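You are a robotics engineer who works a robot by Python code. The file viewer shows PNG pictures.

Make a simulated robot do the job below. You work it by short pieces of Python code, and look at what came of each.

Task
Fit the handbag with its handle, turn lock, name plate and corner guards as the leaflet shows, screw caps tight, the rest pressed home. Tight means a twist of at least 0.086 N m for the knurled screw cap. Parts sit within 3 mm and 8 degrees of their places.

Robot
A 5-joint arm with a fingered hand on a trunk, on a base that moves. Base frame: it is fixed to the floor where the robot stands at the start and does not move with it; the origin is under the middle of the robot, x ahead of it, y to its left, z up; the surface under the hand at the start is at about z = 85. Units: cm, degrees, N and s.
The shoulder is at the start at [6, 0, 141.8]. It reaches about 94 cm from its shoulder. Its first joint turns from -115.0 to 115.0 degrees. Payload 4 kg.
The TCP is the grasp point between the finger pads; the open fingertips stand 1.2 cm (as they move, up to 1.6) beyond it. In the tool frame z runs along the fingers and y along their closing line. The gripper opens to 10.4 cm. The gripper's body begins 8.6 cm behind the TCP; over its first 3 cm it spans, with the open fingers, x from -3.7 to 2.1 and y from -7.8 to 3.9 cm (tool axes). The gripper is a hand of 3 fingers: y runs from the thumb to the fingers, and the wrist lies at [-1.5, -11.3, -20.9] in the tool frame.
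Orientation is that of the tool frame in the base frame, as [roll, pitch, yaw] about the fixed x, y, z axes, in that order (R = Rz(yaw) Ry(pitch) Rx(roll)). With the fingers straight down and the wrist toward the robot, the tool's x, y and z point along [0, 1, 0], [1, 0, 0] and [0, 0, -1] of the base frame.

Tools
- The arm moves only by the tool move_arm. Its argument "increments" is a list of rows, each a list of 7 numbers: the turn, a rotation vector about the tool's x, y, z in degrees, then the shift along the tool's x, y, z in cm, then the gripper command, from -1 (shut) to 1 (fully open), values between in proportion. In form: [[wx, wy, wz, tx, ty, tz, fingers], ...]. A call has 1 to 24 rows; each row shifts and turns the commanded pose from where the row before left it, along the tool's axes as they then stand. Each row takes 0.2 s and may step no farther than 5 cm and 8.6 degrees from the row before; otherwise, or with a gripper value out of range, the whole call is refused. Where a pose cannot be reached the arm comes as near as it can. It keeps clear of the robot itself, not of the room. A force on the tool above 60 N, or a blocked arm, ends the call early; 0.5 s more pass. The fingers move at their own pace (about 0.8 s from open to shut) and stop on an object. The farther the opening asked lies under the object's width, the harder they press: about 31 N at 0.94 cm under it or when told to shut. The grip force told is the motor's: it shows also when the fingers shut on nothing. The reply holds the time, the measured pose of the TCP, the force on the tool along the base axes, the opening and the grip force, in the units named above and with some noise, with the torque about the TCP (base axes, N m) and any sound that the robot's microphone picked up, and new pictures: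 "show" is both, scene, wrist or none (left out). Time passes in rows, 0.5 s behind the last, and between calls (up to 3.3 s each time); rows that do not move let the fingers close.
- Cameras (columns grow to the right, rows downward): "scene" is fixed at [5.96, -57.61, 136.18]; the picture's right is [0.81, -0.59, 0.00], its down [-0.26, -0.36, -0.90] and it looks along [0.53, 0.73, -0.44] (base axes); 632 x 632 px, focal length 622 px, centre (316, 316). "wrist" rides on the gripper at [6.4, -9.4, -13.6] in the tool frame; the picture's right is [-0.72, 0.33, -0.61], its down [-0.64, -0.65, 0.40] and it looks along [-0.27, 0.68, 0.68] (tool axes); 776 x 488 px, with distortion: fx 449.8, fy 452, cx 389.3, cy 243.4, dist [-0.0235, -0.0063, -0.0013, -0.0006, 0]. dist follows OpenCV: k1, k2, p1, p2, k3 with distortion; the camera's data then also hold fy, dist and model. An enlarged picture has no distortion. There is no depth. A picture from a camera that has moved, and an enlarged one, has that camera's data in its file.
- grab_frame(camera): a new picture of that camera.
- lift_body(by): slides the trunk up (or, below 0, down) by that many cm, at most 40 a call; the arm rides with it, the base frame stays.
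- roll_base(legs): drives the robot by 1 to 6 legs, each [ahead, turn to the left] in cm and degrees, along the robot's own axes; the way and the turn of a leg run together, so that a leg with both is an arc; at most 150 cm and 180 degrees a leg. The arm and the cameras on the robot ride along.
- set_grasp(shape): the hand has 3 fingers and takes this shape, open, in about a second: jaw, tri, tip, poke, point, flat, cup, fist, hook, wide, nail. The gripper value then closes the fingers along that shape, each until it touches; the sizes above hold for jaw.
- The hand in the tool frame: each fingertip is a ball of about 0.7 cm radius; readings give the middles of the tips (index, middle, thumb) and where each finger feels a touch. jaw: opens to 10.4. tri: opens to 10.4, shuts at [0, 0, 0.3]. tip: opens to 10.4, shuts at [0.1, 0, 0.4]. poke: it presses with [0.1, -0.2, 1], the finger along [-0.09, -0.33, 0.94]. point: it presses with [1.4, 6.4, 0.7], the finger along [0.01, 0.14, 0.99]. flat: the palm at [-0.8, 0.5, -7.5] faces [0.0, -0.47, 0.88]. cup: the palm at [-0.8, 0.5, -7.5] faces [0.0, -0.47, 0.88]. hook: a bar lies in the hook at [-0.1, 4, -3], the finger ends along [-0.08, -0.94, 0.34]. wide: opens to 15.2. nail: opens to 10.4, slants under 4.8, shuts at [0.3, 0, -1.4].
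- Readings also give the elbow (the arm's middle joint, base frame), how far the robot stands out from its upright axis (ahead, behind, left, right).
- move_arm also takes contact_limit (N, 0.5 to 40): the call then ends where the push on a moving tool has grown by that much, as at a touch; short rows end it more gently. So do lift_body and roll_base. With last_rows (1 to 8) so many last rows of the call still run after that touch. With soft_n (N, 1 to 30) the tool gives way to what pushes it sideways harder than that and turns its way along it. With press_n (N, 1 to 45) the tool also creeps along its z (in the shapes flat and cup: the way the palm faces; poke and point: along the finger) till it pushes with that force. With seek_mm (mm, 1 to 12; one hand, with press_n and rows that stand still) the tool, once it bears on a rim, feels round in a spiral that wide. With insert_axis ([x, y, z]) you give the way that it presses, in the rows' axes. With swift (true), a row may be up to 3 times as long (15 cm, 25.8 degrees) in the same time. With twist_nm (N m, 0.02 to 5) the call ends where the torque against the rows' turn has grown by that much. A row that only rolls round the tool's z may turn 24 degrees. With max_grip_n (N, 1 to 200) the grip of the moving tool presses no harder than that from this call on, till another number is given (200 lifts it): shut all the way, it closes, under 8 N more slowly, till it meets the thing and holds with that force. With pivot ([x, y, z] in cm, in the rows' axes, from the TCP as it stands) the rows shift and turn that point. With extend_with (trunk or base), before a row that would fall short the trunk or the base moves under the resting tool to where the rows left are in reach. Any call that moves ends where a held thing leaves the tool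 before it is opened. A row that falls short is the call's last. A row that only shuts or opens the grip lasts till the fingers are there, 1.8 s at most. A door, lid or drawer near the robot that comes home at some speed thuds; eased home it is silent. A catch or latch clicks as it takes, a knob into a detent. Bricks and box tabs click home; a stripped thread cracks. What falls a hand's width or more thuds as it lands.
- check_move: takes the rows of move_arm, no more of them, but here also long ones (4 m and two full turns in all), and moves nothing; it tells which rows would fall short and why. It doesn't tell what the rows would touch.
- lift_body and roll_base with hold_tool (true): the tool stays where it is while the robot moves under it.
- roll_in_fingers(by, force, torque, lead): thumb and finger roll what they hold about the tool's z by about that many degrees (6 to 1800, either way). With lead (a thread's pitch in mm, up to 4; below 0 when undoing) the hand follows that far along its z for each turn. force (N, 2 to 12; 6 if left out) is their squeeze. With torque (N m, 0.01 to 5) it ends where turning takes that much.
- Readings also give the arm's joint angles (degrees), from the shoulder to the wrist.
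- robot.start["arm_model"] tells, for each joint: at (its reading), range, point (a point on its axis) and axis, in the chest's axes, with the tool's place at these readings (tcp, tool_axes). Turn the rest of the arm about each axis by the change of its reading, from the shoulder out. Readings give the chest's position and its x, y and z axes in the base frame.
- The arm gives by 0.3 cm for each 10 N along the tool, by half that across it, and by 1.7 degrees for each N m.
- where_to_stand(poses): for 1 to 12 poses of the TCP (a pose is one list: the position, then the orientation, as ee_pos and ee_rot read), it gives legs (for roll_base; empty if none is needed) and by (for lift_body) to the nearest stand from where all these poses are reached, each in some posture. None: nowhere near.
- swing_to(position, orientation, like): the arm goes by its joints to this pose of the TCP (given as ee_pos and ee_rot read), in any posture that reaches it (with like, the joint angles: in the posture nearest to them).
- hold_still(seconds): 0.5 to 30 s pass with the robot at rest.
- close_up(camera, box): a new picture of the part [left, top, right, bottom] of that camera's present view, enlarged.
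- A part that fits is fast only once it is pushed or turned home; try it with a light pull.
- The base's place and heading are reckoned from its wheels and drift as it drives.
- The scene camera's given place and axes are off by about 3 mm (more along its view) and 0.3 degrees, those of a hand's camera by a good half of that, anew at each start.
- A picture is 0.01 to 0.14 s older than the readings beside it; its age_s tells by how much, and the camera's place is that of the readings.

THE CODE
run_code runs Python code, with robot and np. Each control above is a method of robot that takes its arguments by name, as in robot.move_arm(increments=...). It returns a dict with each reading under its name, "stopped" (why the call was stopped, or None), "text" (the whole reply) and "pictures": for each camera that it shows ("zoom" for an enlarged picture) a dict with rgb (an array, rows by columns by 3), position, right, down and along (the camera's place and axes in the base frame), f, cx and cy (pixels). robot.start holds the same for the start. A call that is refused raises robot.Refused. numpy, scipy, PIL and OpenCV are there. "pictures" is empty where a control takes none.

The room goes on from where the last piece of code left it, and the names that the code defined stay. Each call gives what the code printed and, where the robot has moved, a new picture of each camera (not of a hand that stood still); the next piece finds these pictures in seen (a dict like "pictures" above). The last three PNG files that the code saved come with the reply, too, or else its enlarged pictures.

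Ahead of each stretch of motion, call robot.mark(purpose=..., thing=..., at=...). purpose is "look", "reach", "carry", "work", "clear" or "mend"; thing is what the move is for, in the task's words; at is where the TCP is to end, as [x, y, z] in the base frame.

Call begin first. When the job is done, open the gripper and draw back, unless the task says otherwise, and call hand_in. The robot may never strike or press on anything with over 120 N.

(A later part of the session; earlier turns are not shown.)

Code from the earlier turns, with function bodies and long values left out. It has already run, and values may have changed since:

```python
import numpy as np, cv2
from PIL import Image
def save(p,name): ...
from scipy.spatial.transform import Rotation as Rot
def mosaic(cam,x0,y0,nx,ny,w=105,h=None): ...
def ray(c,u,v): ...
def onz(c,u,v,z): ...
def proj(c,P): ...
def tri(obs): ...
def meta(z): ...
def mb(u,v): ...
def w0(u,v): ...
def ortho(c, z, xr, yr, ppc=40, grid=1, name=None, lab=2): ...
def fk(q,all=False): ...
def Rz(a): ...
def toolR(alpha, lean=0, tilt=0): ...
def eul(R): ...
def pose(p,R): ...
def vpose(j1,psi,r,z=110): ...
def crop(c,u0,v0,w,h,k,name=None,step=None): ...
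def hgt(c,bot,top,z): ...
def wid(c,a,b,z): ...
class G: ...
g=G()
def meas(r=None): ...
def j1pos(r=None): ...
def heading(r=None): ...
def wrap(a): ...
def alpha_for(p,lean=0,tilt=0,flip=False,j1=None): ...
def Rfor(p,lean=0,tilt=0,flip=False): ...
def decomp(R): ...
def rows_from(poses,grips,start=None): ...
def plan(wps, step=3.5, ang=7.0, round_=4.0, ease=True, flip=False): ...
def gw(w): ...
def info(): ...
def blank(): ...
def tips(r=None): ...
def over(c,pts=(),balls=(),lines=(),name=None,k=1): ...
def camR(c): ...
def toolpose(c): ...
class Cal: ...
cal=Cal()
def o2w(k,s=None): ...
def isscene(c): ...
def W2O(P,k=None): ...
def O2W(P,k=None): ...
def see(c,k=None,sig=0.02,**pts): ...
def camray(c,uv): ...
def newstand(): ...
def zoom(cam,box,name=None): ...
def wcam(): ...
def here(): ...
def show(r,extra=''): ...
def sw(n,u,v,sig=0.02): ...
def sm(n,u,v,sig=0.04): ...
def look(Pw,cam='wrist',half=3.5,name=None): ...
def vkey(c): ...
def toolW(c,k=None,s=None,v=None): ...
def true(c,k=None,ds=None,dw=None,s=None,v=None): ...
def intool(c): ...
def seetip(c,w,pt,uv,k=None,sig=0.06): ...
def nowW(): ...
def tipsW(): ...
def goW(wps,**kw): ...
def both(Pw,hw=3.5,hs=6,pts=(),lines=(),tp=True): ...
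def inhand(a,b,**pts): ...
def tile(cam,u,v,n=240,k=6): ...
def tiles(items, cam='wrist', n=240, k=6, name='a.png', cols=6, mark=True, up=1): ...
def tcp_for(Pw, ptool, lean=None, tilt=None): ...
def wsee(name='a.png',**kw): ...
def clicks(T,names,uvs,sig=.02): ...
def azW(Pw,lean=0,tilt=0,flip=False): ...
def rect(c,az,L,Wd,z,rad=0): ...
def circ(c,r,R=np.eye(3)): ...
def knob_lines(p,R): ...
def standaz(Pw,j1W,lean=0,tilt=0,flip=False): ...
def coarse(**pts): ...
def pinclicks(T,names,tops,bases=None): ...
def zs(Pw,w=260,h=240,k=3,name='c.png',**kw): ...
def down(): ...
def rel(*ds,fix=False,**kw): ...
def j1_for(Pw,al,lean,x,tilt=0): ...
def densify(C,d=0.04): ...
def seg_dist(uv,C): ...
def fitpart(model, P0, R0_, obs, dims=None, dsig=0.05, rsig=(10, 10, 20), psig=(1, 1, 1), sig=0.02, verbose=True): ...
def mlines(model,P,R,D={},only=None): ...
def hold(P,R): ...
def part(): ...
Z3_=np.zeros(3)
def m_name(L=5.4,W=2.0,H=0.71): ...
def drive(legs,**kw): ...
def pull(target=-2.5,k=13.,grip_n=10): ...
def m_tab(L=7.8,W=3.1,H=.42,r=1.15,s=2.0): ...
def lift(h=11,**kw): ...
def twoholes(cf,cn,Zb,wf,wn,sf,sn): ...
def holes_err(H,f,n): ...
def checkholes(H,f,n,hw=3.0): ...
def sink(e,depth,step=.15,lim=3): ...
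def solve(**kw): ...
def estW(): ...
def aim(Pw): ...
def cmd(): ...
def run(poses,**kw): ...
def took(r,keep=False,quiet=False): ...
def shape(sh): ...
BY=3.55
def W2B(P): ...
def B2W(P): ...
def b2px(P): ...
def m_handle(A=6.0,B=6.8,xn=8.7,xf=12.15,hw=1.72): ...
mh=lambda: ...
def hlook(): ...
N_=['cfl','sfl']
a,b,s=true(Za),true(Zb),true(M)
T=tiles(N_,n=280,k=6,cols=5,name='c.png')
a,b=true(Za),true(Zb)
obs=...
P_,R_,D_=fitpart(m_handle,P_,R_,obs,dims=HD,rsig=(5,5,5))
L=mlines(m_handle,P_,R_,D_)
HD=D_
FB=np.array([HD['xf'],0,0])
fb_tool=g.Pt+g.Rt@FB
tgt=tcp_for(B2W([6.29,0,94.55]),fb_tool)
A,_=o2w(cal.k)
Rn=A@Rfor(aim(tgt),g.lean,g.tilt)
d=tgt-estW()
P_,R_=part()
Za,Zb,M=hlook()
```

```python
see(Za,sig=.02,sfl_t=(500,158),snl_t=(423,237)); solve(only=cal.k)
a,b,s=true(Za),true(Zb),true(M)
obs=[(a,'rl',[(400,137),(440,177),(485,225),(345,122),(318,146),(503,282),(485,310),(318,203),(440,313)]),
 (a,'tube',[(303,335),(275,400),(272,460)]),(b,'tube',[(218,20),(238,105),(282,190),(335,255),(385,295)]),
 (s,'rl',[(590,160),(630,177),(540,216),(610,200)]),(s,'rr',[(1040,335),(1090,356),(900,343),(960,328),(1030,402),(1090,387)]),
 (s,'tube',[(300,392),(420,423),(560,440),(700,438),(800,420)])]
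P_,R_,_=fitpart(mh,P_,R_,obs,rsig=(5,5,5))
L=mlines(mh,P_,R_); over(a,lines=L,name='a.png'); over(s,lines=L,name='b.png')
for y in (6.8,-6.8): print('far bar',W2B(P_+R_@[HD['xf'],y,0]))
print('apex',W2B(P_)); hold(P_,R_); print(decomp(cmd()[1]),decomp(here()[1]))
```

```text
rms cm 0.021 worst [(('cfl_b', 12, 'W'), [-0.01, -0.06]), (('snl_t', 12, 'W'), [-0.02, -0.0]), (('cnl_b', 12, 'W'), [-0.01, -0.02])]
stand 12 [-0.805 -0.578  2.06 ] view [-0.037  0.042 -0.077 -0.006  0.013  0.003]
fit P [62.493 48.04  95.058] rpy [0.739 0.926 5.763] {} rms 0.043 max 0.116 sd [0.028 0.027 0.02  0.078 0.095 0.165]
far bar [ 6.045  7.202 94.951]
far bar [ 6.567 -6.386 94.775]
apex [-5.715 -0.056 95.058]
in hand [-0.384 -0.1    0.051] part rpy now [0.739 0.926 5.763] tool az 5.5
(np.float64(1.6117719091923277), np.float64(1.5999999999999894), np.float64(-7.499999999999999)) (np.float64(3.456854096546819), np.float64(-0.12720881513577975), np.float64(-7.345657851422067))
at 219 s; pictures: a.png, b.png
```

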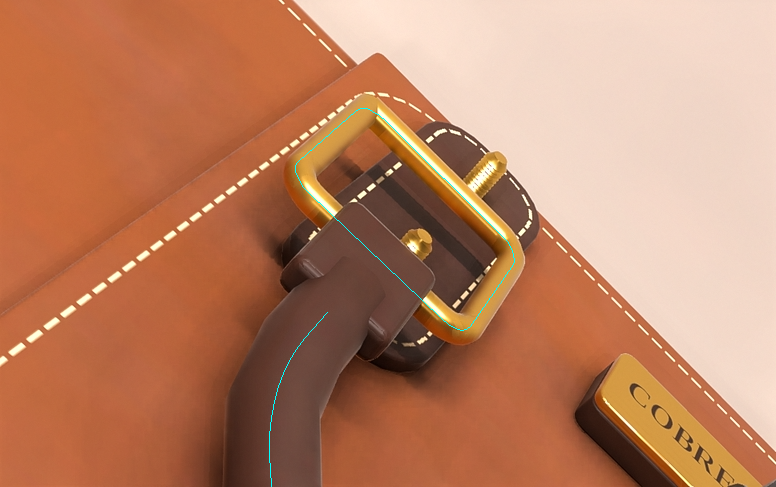

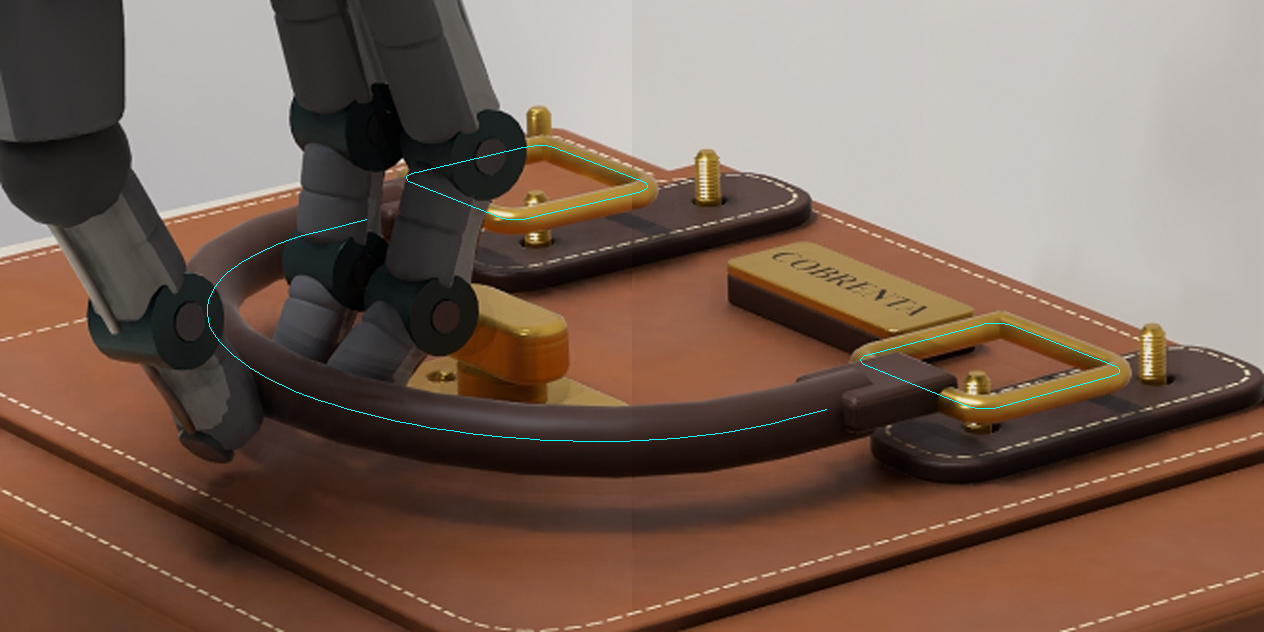

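```python
p_,_=cmd(); g.cmd=(p_,Rfor(p_,0,-7.5))
g.lean=1.9; rel_=[]
A,_=o2w(cal.k); poses=[]
for d,le,ti in (([0,.03,-.03],1.0,-7.5),([0,.05,-.1],1.9,-7.2),([0,.05,-.25],1.9,-6.5),([0,.05,-.4],1.9,-6.0),([0,.05,-.42],1.9,-5.8),([0,.05,-.42],1.9,-5.8)):
    q=p_+A.T@np.array(d); poses.append((q,Rfor(q,le,ti)))
g.tilt=-5.8
r=run(poses,grip=-1)
P_,R_=part(); print(P_,eul(R_))
Za,Zb,M=hlook()
```

```text
t 220.0 odo [63.69 46.85 94.78] W [62.43 48.52 94.78] azW 3.1 lean 1.8 tilt -6.0 F [0.5, 0.4, -1.1] M [0.01, 0.03, -0.02] w 0.99 gf 16.2  
    touch: [[0.67, 0.78, 0.33], [-1.2, 0.68, 0.34], [-0.12, -0.56, 0.19]]
[62.447 48.105 94.646] [2.677 2.221 3.67 ]
at 220 s; pictures: scene, wrist, a.png, b.png, c.png
```

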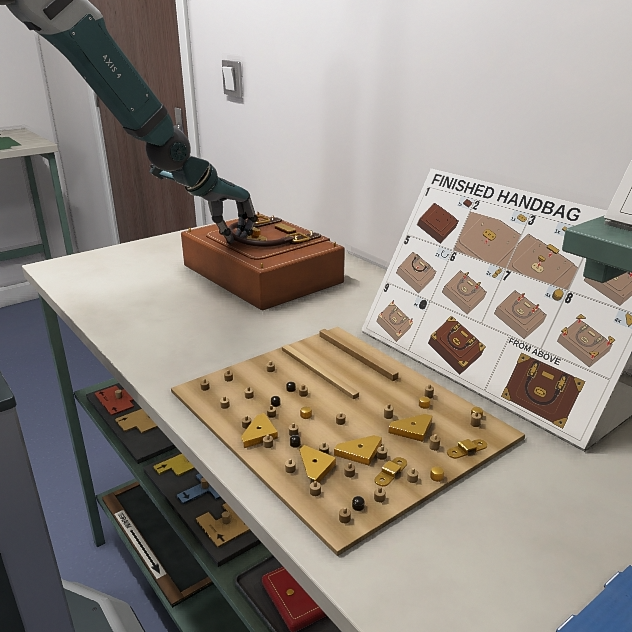

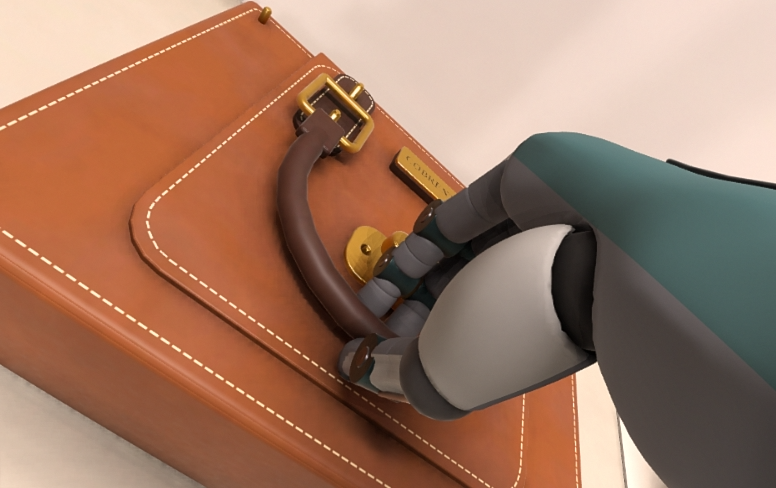

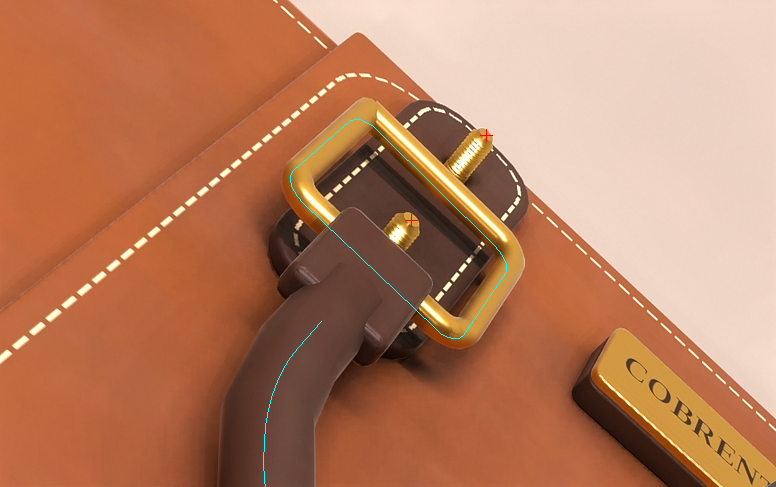

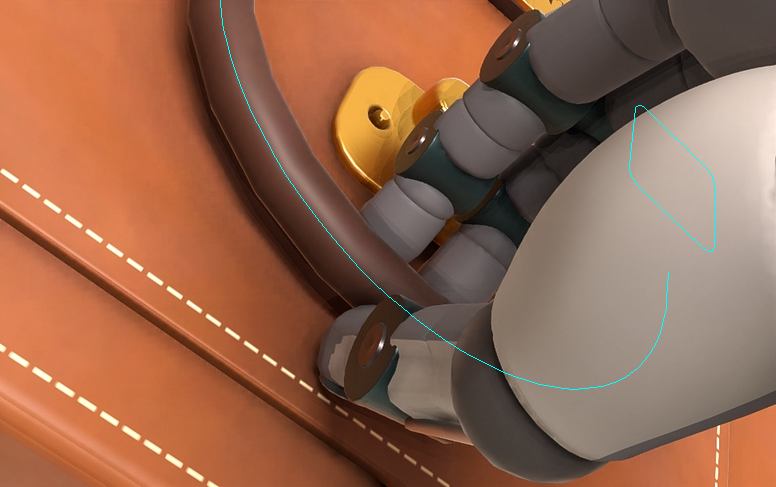

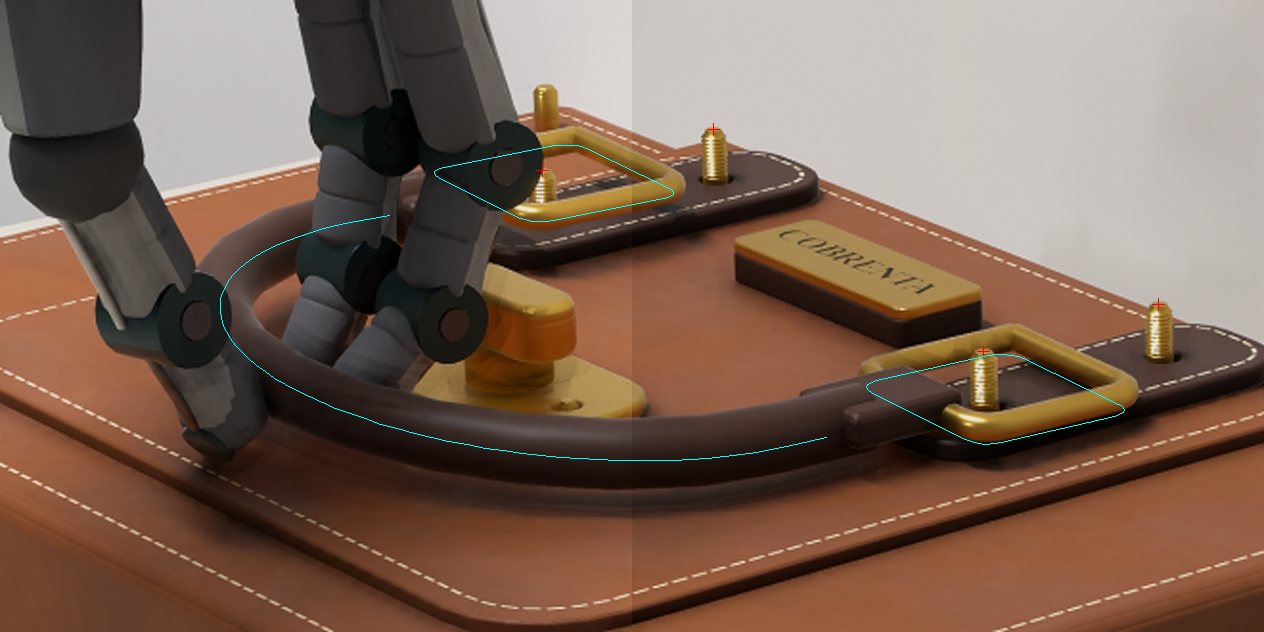

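```python
see(Za,sig=.02,sfl_t=(484,135),snl_t=(409,220)); solve(only=cal.k)
a,b,s=true(Za),true(Zb),true(M)
obs=[(a,'rl',[(400,141),(440,182),(485,229),(345,126),(316,151),(503,286),(485,314),(316,207),(438,317)]),
 (a,'tube',[(300,340),(271,405),(267,460)]),(b,'tube',[(223,20),(245,108),(288,190),(340,252),(388,290)]),
 (s,'rl',[(620,154),(660,173),(570,208),(640,193)]),(s,'rr',[(1050,349),(1100,371),(910,355),(965,341),(1040,414),(1100,400)]),
 (s,'tube',[(305,392),(420,427),(560,448),(700,450),(800,434)])]
P_,R_,_=fitpart(mh,P_,R_,obs,rsig=(5,5,5))
L=mlines(mh,P_,R_); over(a,lines=L,name='a.png'); over(s,lines=L,name='b.png')
for y in (6.8,-6.8): print('far bar',W2B(P_+R_@[HD['xf'],y,0]))
print('apex',W2B(P_)); hold(P_,R_)
```

```text
rms cm 0.020 worst [(('cfl_b', 12, 'W'), [-0.01, -0.06]), (('snl_t', 12, 'W'), [-0.02, -0.0]), (('cnl_b', 12, 'W'), [-0.01, -0.02])]
stand 12 [-0.806 -0.591  2.054] view [ 0.005 -0.06   0.011  0.001 -0.004 -0.01 ]
fit P [62.403 48.047 94.696] rpy [1.826 0.842 3.656] {} rms 0.044 max 0.120 sd [0.027 0.027 0.021 0.077 0.101 0.163]
far bar [ 6.217  6.775 94.736]
far bar [ 6.235 -6.818 94.303]
apex [-5.805 -0.044 94.696]
in hand [-0.397 -0.064  0.073] part rpy now [1.826 0.842 3.656] tool az 3.1
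at 220 s; pictures: a.png, b.png
```

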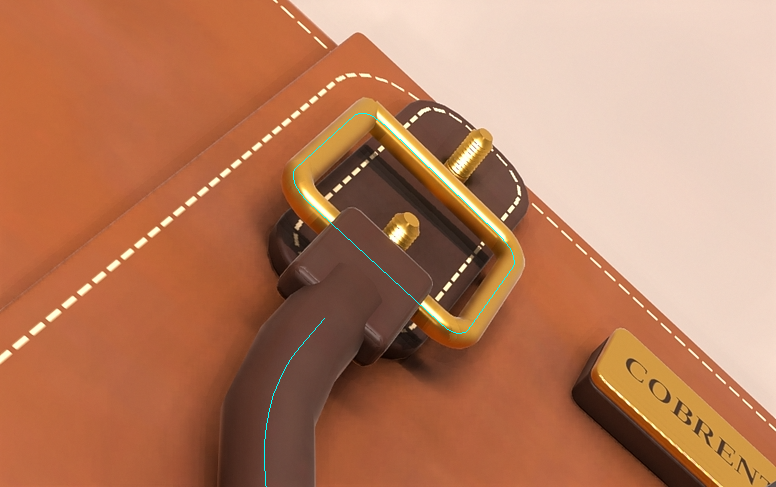

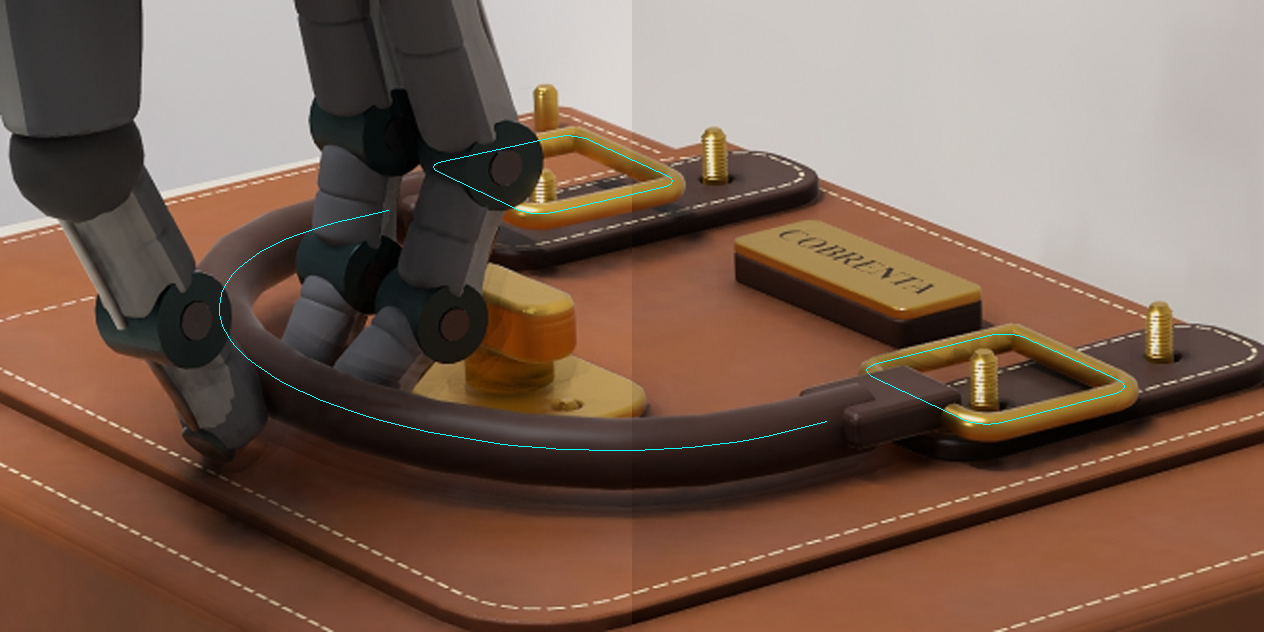

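```python
r=rel([0.04,0,-0.1],[0,0,-0.08],[0,0,0],[0,0,0],[0,0,0],grip=[-1,-1,gw(1.7),gw(2.3),gw(2.3)],fix=True)
P_=B2W([-5.75,0,94.2]); R_=Rz(BY)@Rot.from_euler('y',-.3,degrees=True).as_matrix(); hold(P_,R_)
Za,Zb,M=hlook()
```

```text
t 222.1 odo [63.73 46.85 94.8 ] W [62.47 48.51 94.8 ] azW 3.1 lean 1.8 tilt -6.0 F [0.3, 0.8, 4.5] M [0.02, 0.06, -0.01] w 2.34 gf 0.2  
    mean force: [0.66, 0.0, 3.32]
    touch: [-, [-1.16, 3.96, -0.29], [0.37, -2.47, 1.21]]
in hand [-0.429 -0.103  0.577] part rpy now [ 0.   -0.3   3.55] tool az 3.1
at 222 s; pictures: scene, wrist, a.png, b.png, c.png
```

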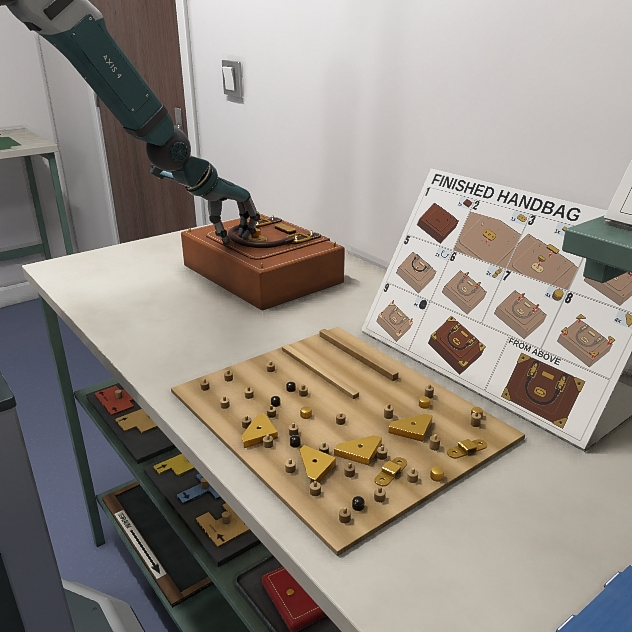

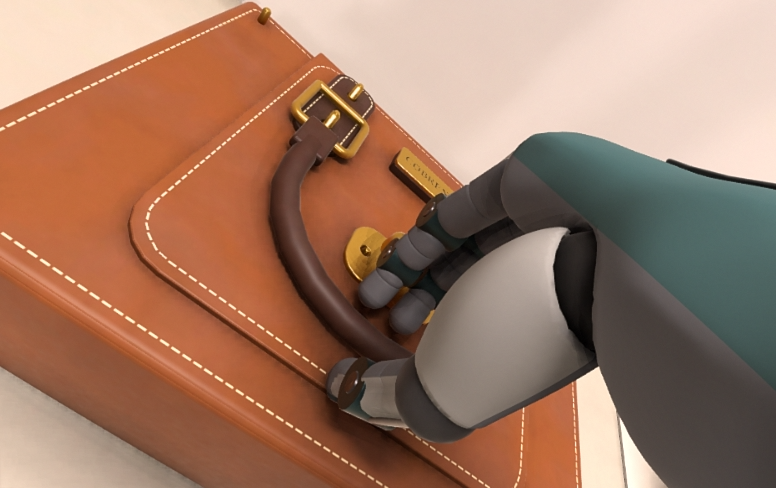

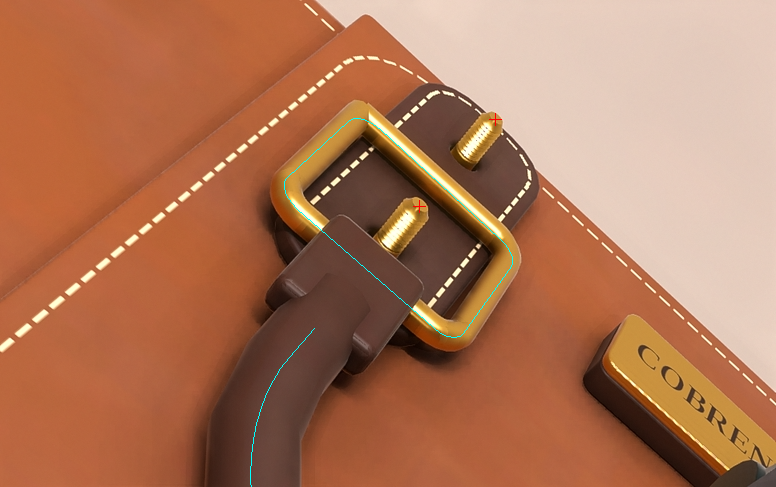

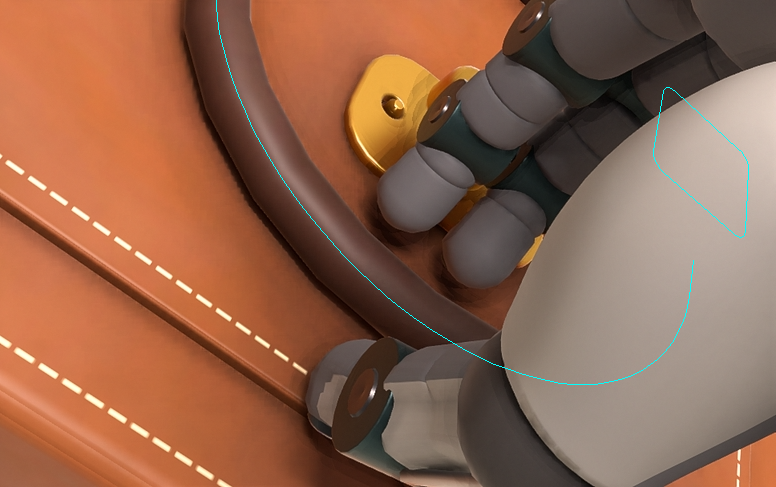

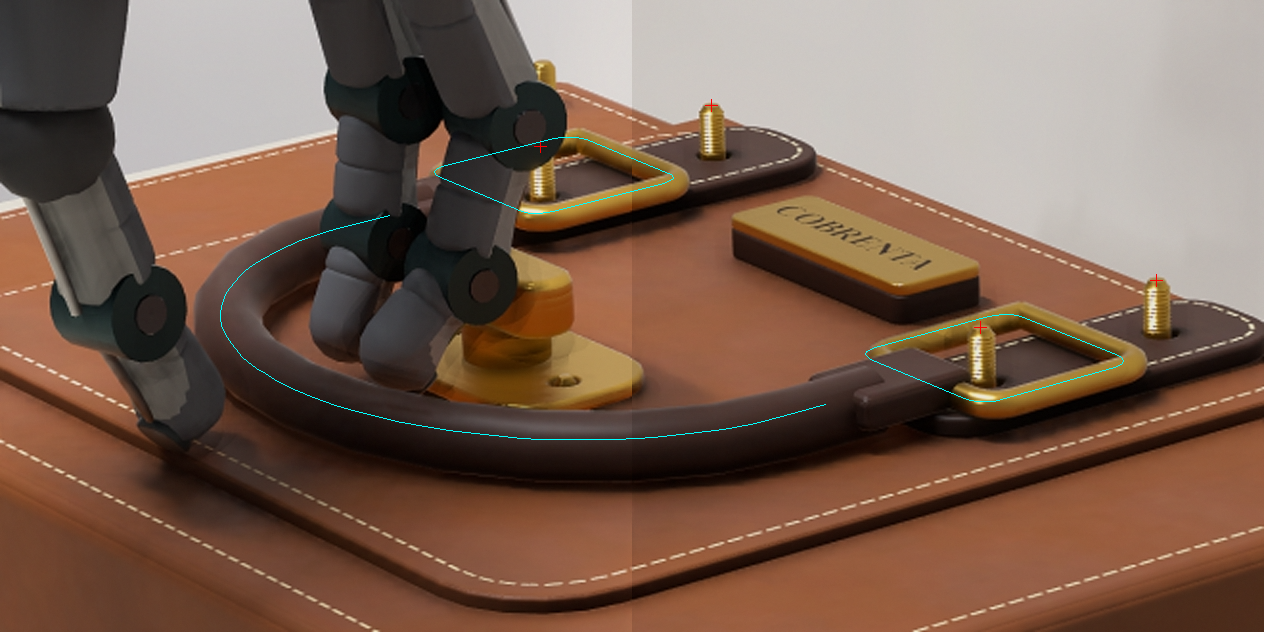

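```python
see(Za,sig=.02,sfl_t=(493,119),snl_t=(417,206)); solve(only=cal.k)
a,b,s=true(Za),true(Zb),true(M)
obs=[(a,'rl',[(398,144),(440,185),(485,229),(335,132),(305,158),(498,285),(478,313),(305,214),(432,320)]),
 (a,'tube',[(290,345),(260,405),(254,460)]),(b,'tube',[(218,20),(243,130),(295,215),(350,280),(410,322)]),
 (s,'rl',[(620,152),(660,169),(575,208),(640,192)]),(s,'rr',[(1060,326),(1110,348),(915,336),(970,320),(1045,395),(1105,379)]),
 (s,'tube',[(235,310),(300,385),(420,428),(560,445),(700,440),(800,420)])]
P_,R_,_=fitpart(mh,P_,R_,obs,rsig=(.3,1,5))
L=mlines(mh,P_,R_); over(a,lines=L,name='a.png'); over(s,lines=L,name='b.png')
for y in (6.8,-6.8): print('far bar',W2B(P_+R_@[HD['xf'],y,0]))
print('apex',W2B(P_))
```

```text
rms cm 0.018 worst [(('cfl_b', 12, 'W'), [-0.01, -0.06]), (('snl_t', 12, 'W'), [-0.02, -0.0]), (('cnl_b', 12, 'W'), [-0.01, -0.02])]
stand 12 [-0.805 -0.589  2.043] view [ 0.01  -0.038  0.015  0.001 -0.002 -0.011]
fit P [62.557 48.028 94.024] rpy [ 0.    -1.166  3.856] {} rms 0.075 max 0.206 sd [0.028 0.029 0.024 0.088 0.136 0.167]
far bar [ 6.341  6.792 94.269]
far bar [ 6.413 -6.808 94.269]
apex [-5.653 -0.072 94.024]
at 222 s; pictures: a.png, b.png
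```

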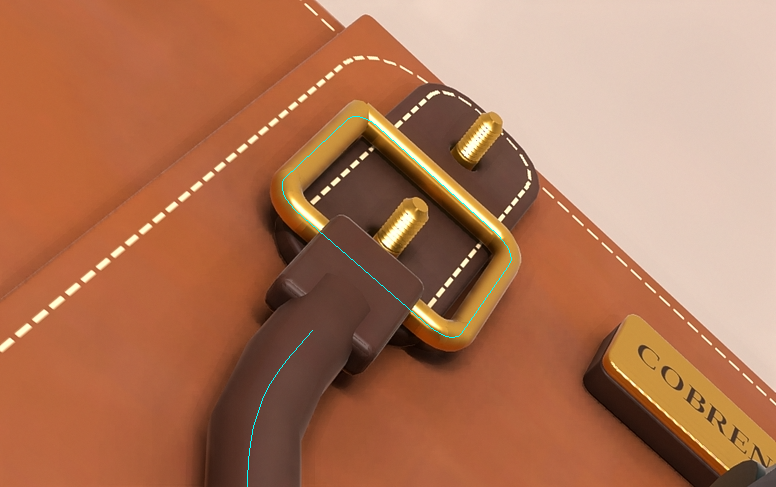

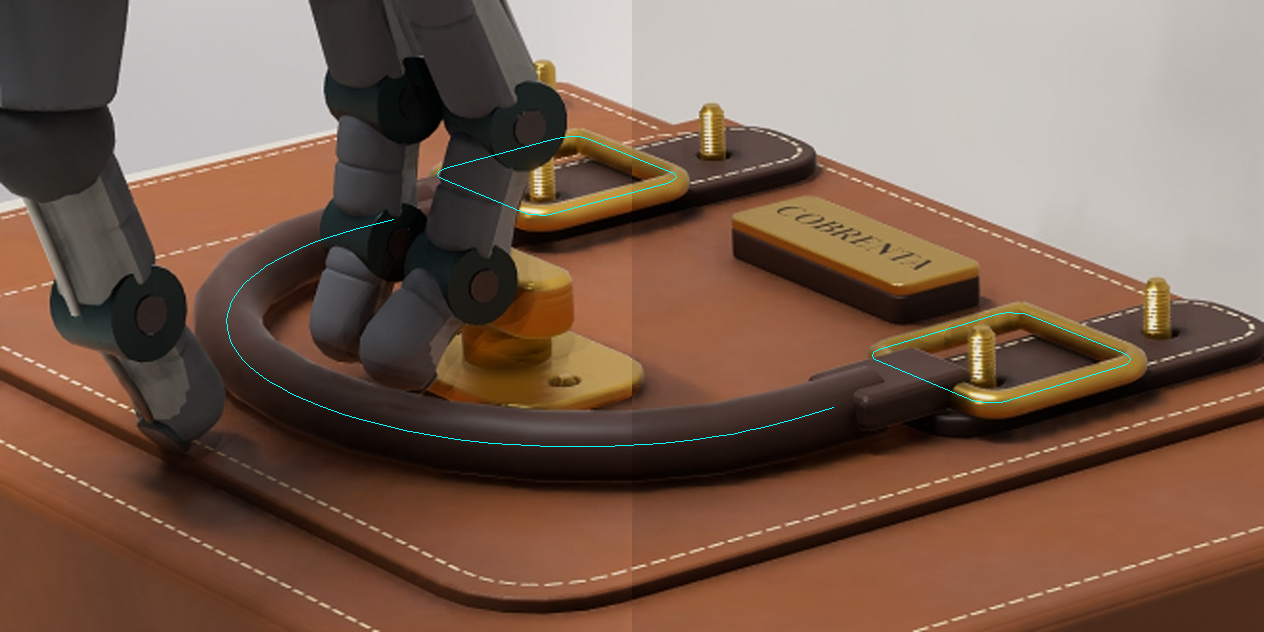

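```python
def orthoB(c,z,xr,yr,ppc=40,name=None,grid=1):
    c=dict(c); c['position']=W2B(c['position'])
    for k in ('right','down','along'): c[k]=Rz(-BY)@np.array(c[k])
    return ortho(c,z,xr,yr,ppc,name=name,lab=1,grid=grid)
Zr=look(B2W([5,-6.8,94.2]),'scene',4.5); Zl=look(B2W([5,6.8,94.2]),'scene',4.5)
I=Image.new('RGB',(1440,640))
I.paste(orthoB(true(Za),94.22,(1,9),(3.8,9.8),80),(0,0)); I.paste(orthoB(true(Zl),94.22,(1,9),(3.8,9.8),80),(480,0)); I.paste(orthoB(true(Zr),94.22,(1,9),(-9.8,-3.8),80),(960,0)); I.save('a.png')
I=Image.new('RGB',(1440,480))
I.paste(orthoB(true(Zb),94.13,(-8,0),(-4,8),60),(0,0)); I.paste(orthoB(true(M),94.13,(-8,0),(-8,4),60),(720,0)); I.save('b.png')
```

```text
at 222 s; pictures: a.png, b.png
```

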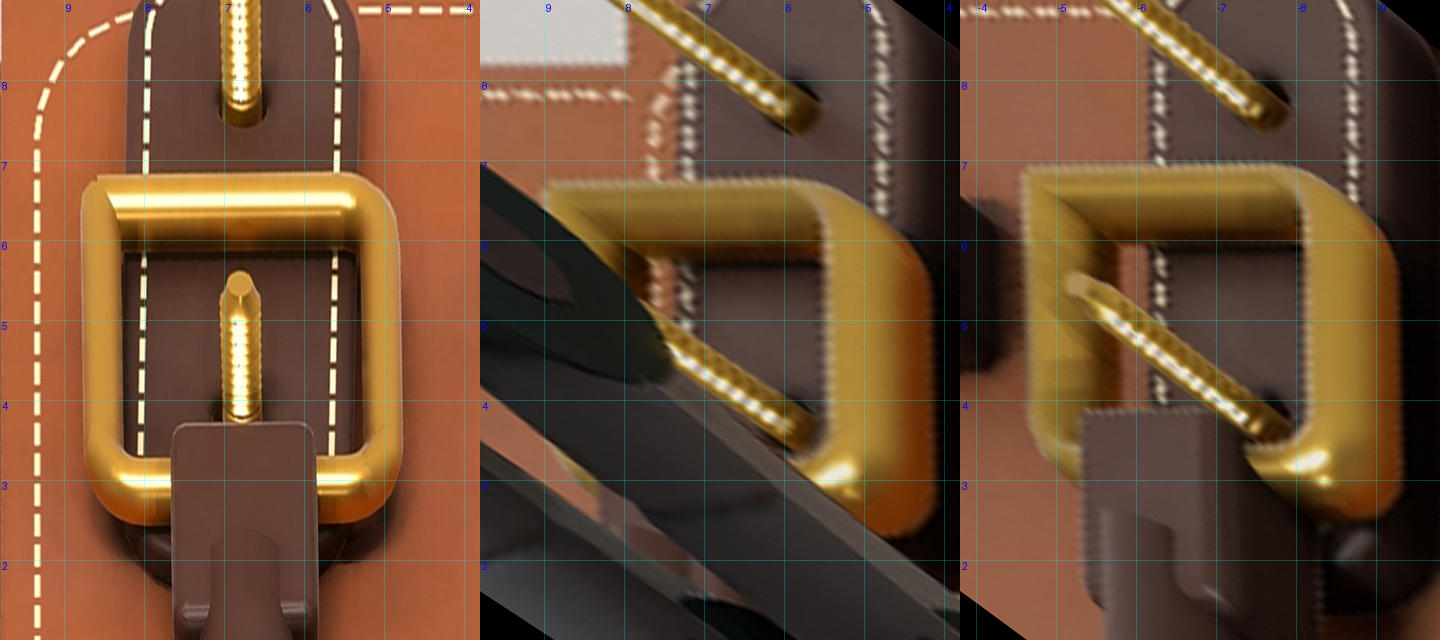

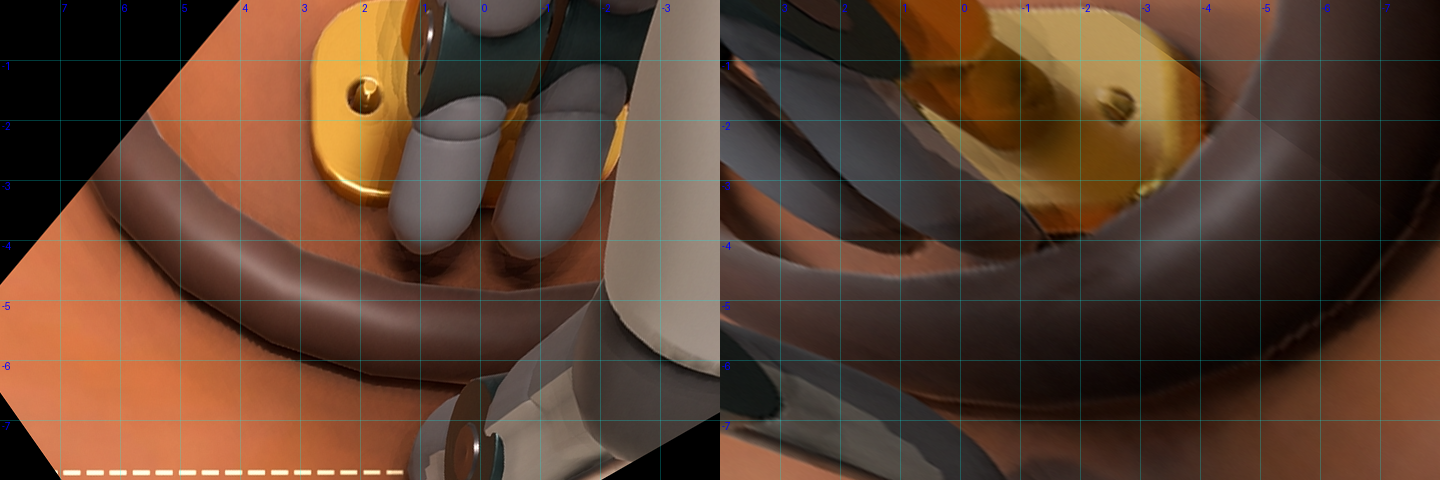

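```python
for l in g.log:
    if l.get('shape')=='nail': print(round(l['time_s'],1),l['gripper_width'],l['grasp_force'],l['fingertips'],l.get('touch'))
robot.mark(purpose='clear',thing='handle',at=[54,45,99])
g.lean=0; g.tilt=0
p0=estW()
r=goW([(p0+[-0.15,0,1.2],1.9,-5.8),(p0+[-0.3,0,3.6],1.0,-4),[54,45,99.3]],step=3.0,round_=1.5)
Z2=look([69,48.5,93.9],'scene',11); save(Z2,'a.png')
```

```text
93.3 9.31 0.1 [[0.03, 5.74, 0.35], [-0.95, -0.3, -4.7], [0.0, -5.91, 0.22]] None
95.2 3.41 3.9 [[0.22, 2.29, -1.44], [-0.93, -0.36, -4.67], [0.25, -2.54, -1.57]] None
117.1 9.17 0.0 [[0.01, 5.82, 0.22], [-0.9, -0.39, -4.77], [0.0, -5.81, 0.22]] None
121.7 2.87 0.0 [[0.23, 2.01, -1.4], [-0.95, -0.44, -4.81], [0.14, -2.29, -1.41]] None
123.4 2.85 0.1 [[0.17, 2.05, -1.42], [-0.92, -0.34, -4.6], [0.13, -2.16, -1.52]] [[-0.22, 3.85, -1.43], None, None]
124.7 2.28 0.0 [[0.24, 1.86, -1.46], [-0.92, -0.34, -4.6], [0.29, -1.92, -1.45]] [[0.65, 1.41, -0.56], None, None]
125.8 2.28 0.2 [[0.18, 1.91, -1.4], [-0.92, -0.34, -4.6], [0.29, -1.92, -1.45]] [[0.58, 1.52, -0.68], None, None]
127.4 2.27 0.1 [[0.2, 1.89, -1.22], [-0.92, -0.34, -4.6], [0.2, -1.94, -1.49]] None
128.7 2.27 0.2 [[0.2, 1.89, -1.22], [-0.92, -0.34, -4.6], [0.3, -1.92, -1.55]] [None, None, [-0.36, -4.47, -1.17]]
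130.7 1.55 6.2 [[0.31, 1.46, -1.47], [-0.88, -0.33, -5.78], [0.28, -1.66, -1.55]] [[-0.05, 1.0, -1.0], None, [0.05, -1.05, -0.89]]
131.8 1.51 5.9 [[0.29, 1.5, -1.22], [-0.88, -0.33, -5.78], [0.28, -1.66, -1.55]] [[0.1, 1.01, -0.95], None, [0.14, -0.98, -0.87]]
134.5 1.49 5.7 [[0.29, 1.5, -1.22], [-0.88, -0.33, -5.78], [0.28, -1.66, -1.55]] [[-0.03, 0.99, -0.87], None, [-0.03, -1.07, -0.97]]
139.1 1.48 6.3 [[0.27, 1.46, -1.28], [-0.88, -0.33, -5.78], [0.28, -1.66, -1.55]] [[-0.02, 1.09, -0.86], None, [-0.06, -1.06, -0.88]]
140.9 1.48 5.8 [[0.27, 1.46, -1.28], [-0.88, -0.33, -5.78], [0.28, -1.66, -1.55]] [[0.04, 0.96, -0.92], None, [0.02, -0.94, -0.9]]
142.6 1.48 6.1 [[0.27, 1.46, -1.28], [-0.88, -0.33, -5.78], [0.28, -1.66, -1.55]] [[-0.09, 0.97, -0.9], None, [-0.01, -0.93, -0.89]]
144.2 1.48 6.1 [[0.27, 1.46, -1.28], [-0.88, -0.33, -5.78], [0.26, -1.61, -1.58]] [[0.0, 1.04, -0.86], None, [0.04, -1.0, -0.87]]
145.6 1.55 18.4 [[0.31, 1.53, -1.45], [-0.95, -0.4, -5.93], [0.19, -1.59, -1.66]] [[-0.14, 1.01, -0.9], None, [-0.13, -0.97, -0.97]]
146.8 1.4 10.9 [[0.29, 1.37, -1.27], [-0.95, -0.4, -5.93], [0.23, -1.58, -1.43]] [[-0.17, 0.98, -0.76], None, [0.05, -0.98, -0.94]]
147.5 1.34 9.9 [[0.29, 1.37, -1.27], [-0.95, -0.4, -5.93], [0.23, -1.58, -1.43]] [[-0.14, 0.83, -0.75], None, [0.0, -1.05, -0.81]]
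149.0 3.0 0.3 [[0.19, 2.18, -1.31], [-0.91, -0.43, -4.77], [0.15, -2.32, -1.4]] None
151.3 3.01 0.1 [[0.19, 2.18, -1.31], [-0.84, -0.35, -4.67], [0.15, -2.32, -1.4]] None
t 223.9 odo [55.12 43.77 98.89] W [53.99 45.12 98.89] azW 2.6 lean 0.0 tilt -0.1 F [0.7, -0.1, -0.5] M [-0.01, 0.0, -0.01] w 2.30 gf 0.1
at 224 s; pictures: scene, wrist, a.png
```

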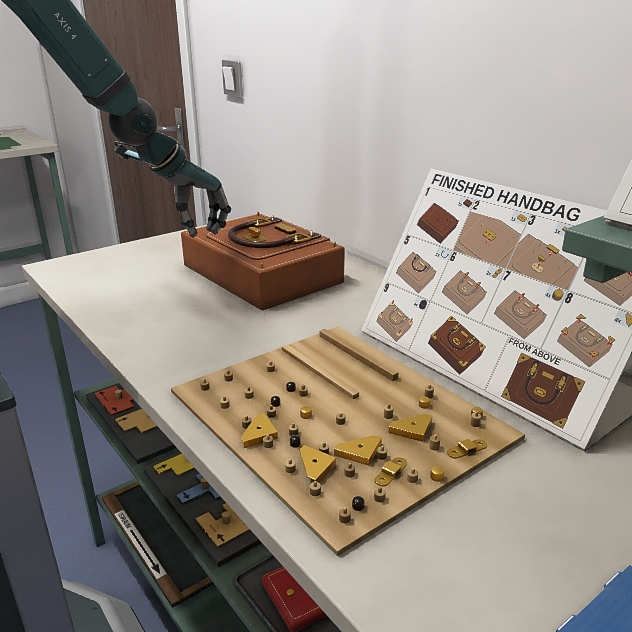

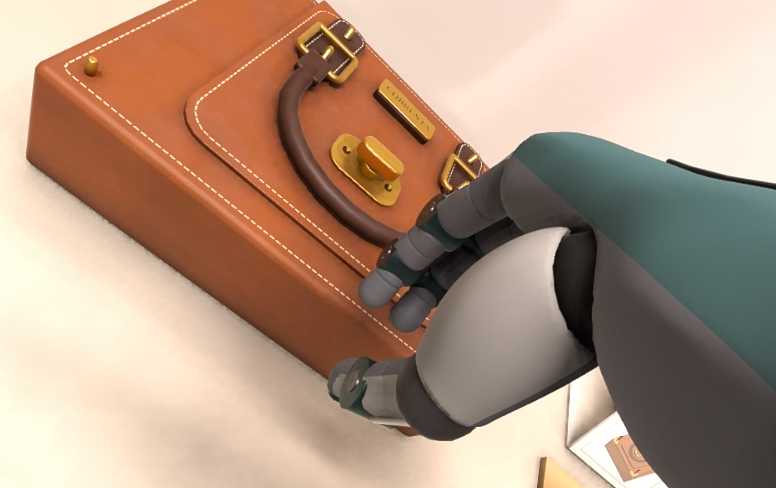

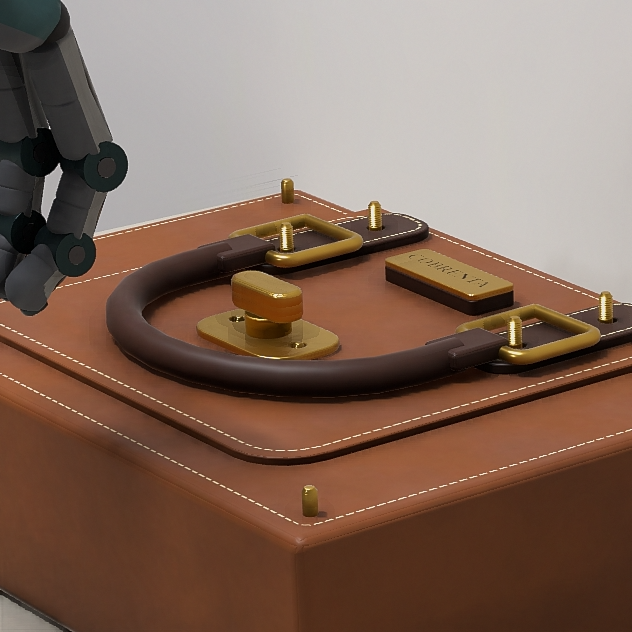

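```python
ZK1=look([58.4,-17.7,86.3],'scene',4.0); ZK2=look([47.7,-15.2,86.3],'scene',4.0)
def m_keep(L=5.75,W=1.8,t=0.2,b=0.8,H=0.8,hx=2.0):
    th=np.linspace(-np.pi/2,np.pi/2,16); e=L/2-W/2
    foot=np.vstack([[b,-W/2,t],np.stack([e+W/2*np.cos(th),W/2*np.sin(th),t+0*th],1),[b,W/2,t]])
    return dict(ff=foot,fn=foot*[-1,1,1],top=rect(Z3_,0,2*b,W,H,.02),hf=circ([hx,0,t],.33),hn=circ([-hx,0,t],.33),
                cf=np.array([hx,0,t]),cn=np.array([-hx,0,t]),bf=foot*[1,1,0],bn=foot*[-1,1,0])
KD={}
over(true(ZK1),lines=mlines(m_keep,np.array([58.4,-17.7,85.93]),Rz(-10),only=('ff','fn','top','hf','hn')),name='a.png',k=1.5)
over(true(ZK2),lines=mlines(m_keep,np.array([47.7,-15.2,85.93]),Rz(16.5),only=('ff','fn','top','hf','hn')),name='b.png',k=1.5)
ortho(true(look([52,-14,86.3],'scene',16)),86.1,(36,68),(-24,-2),32,name='c.png')
```

```text
at 224 s; pictures: a.png, b.png, c.png
```

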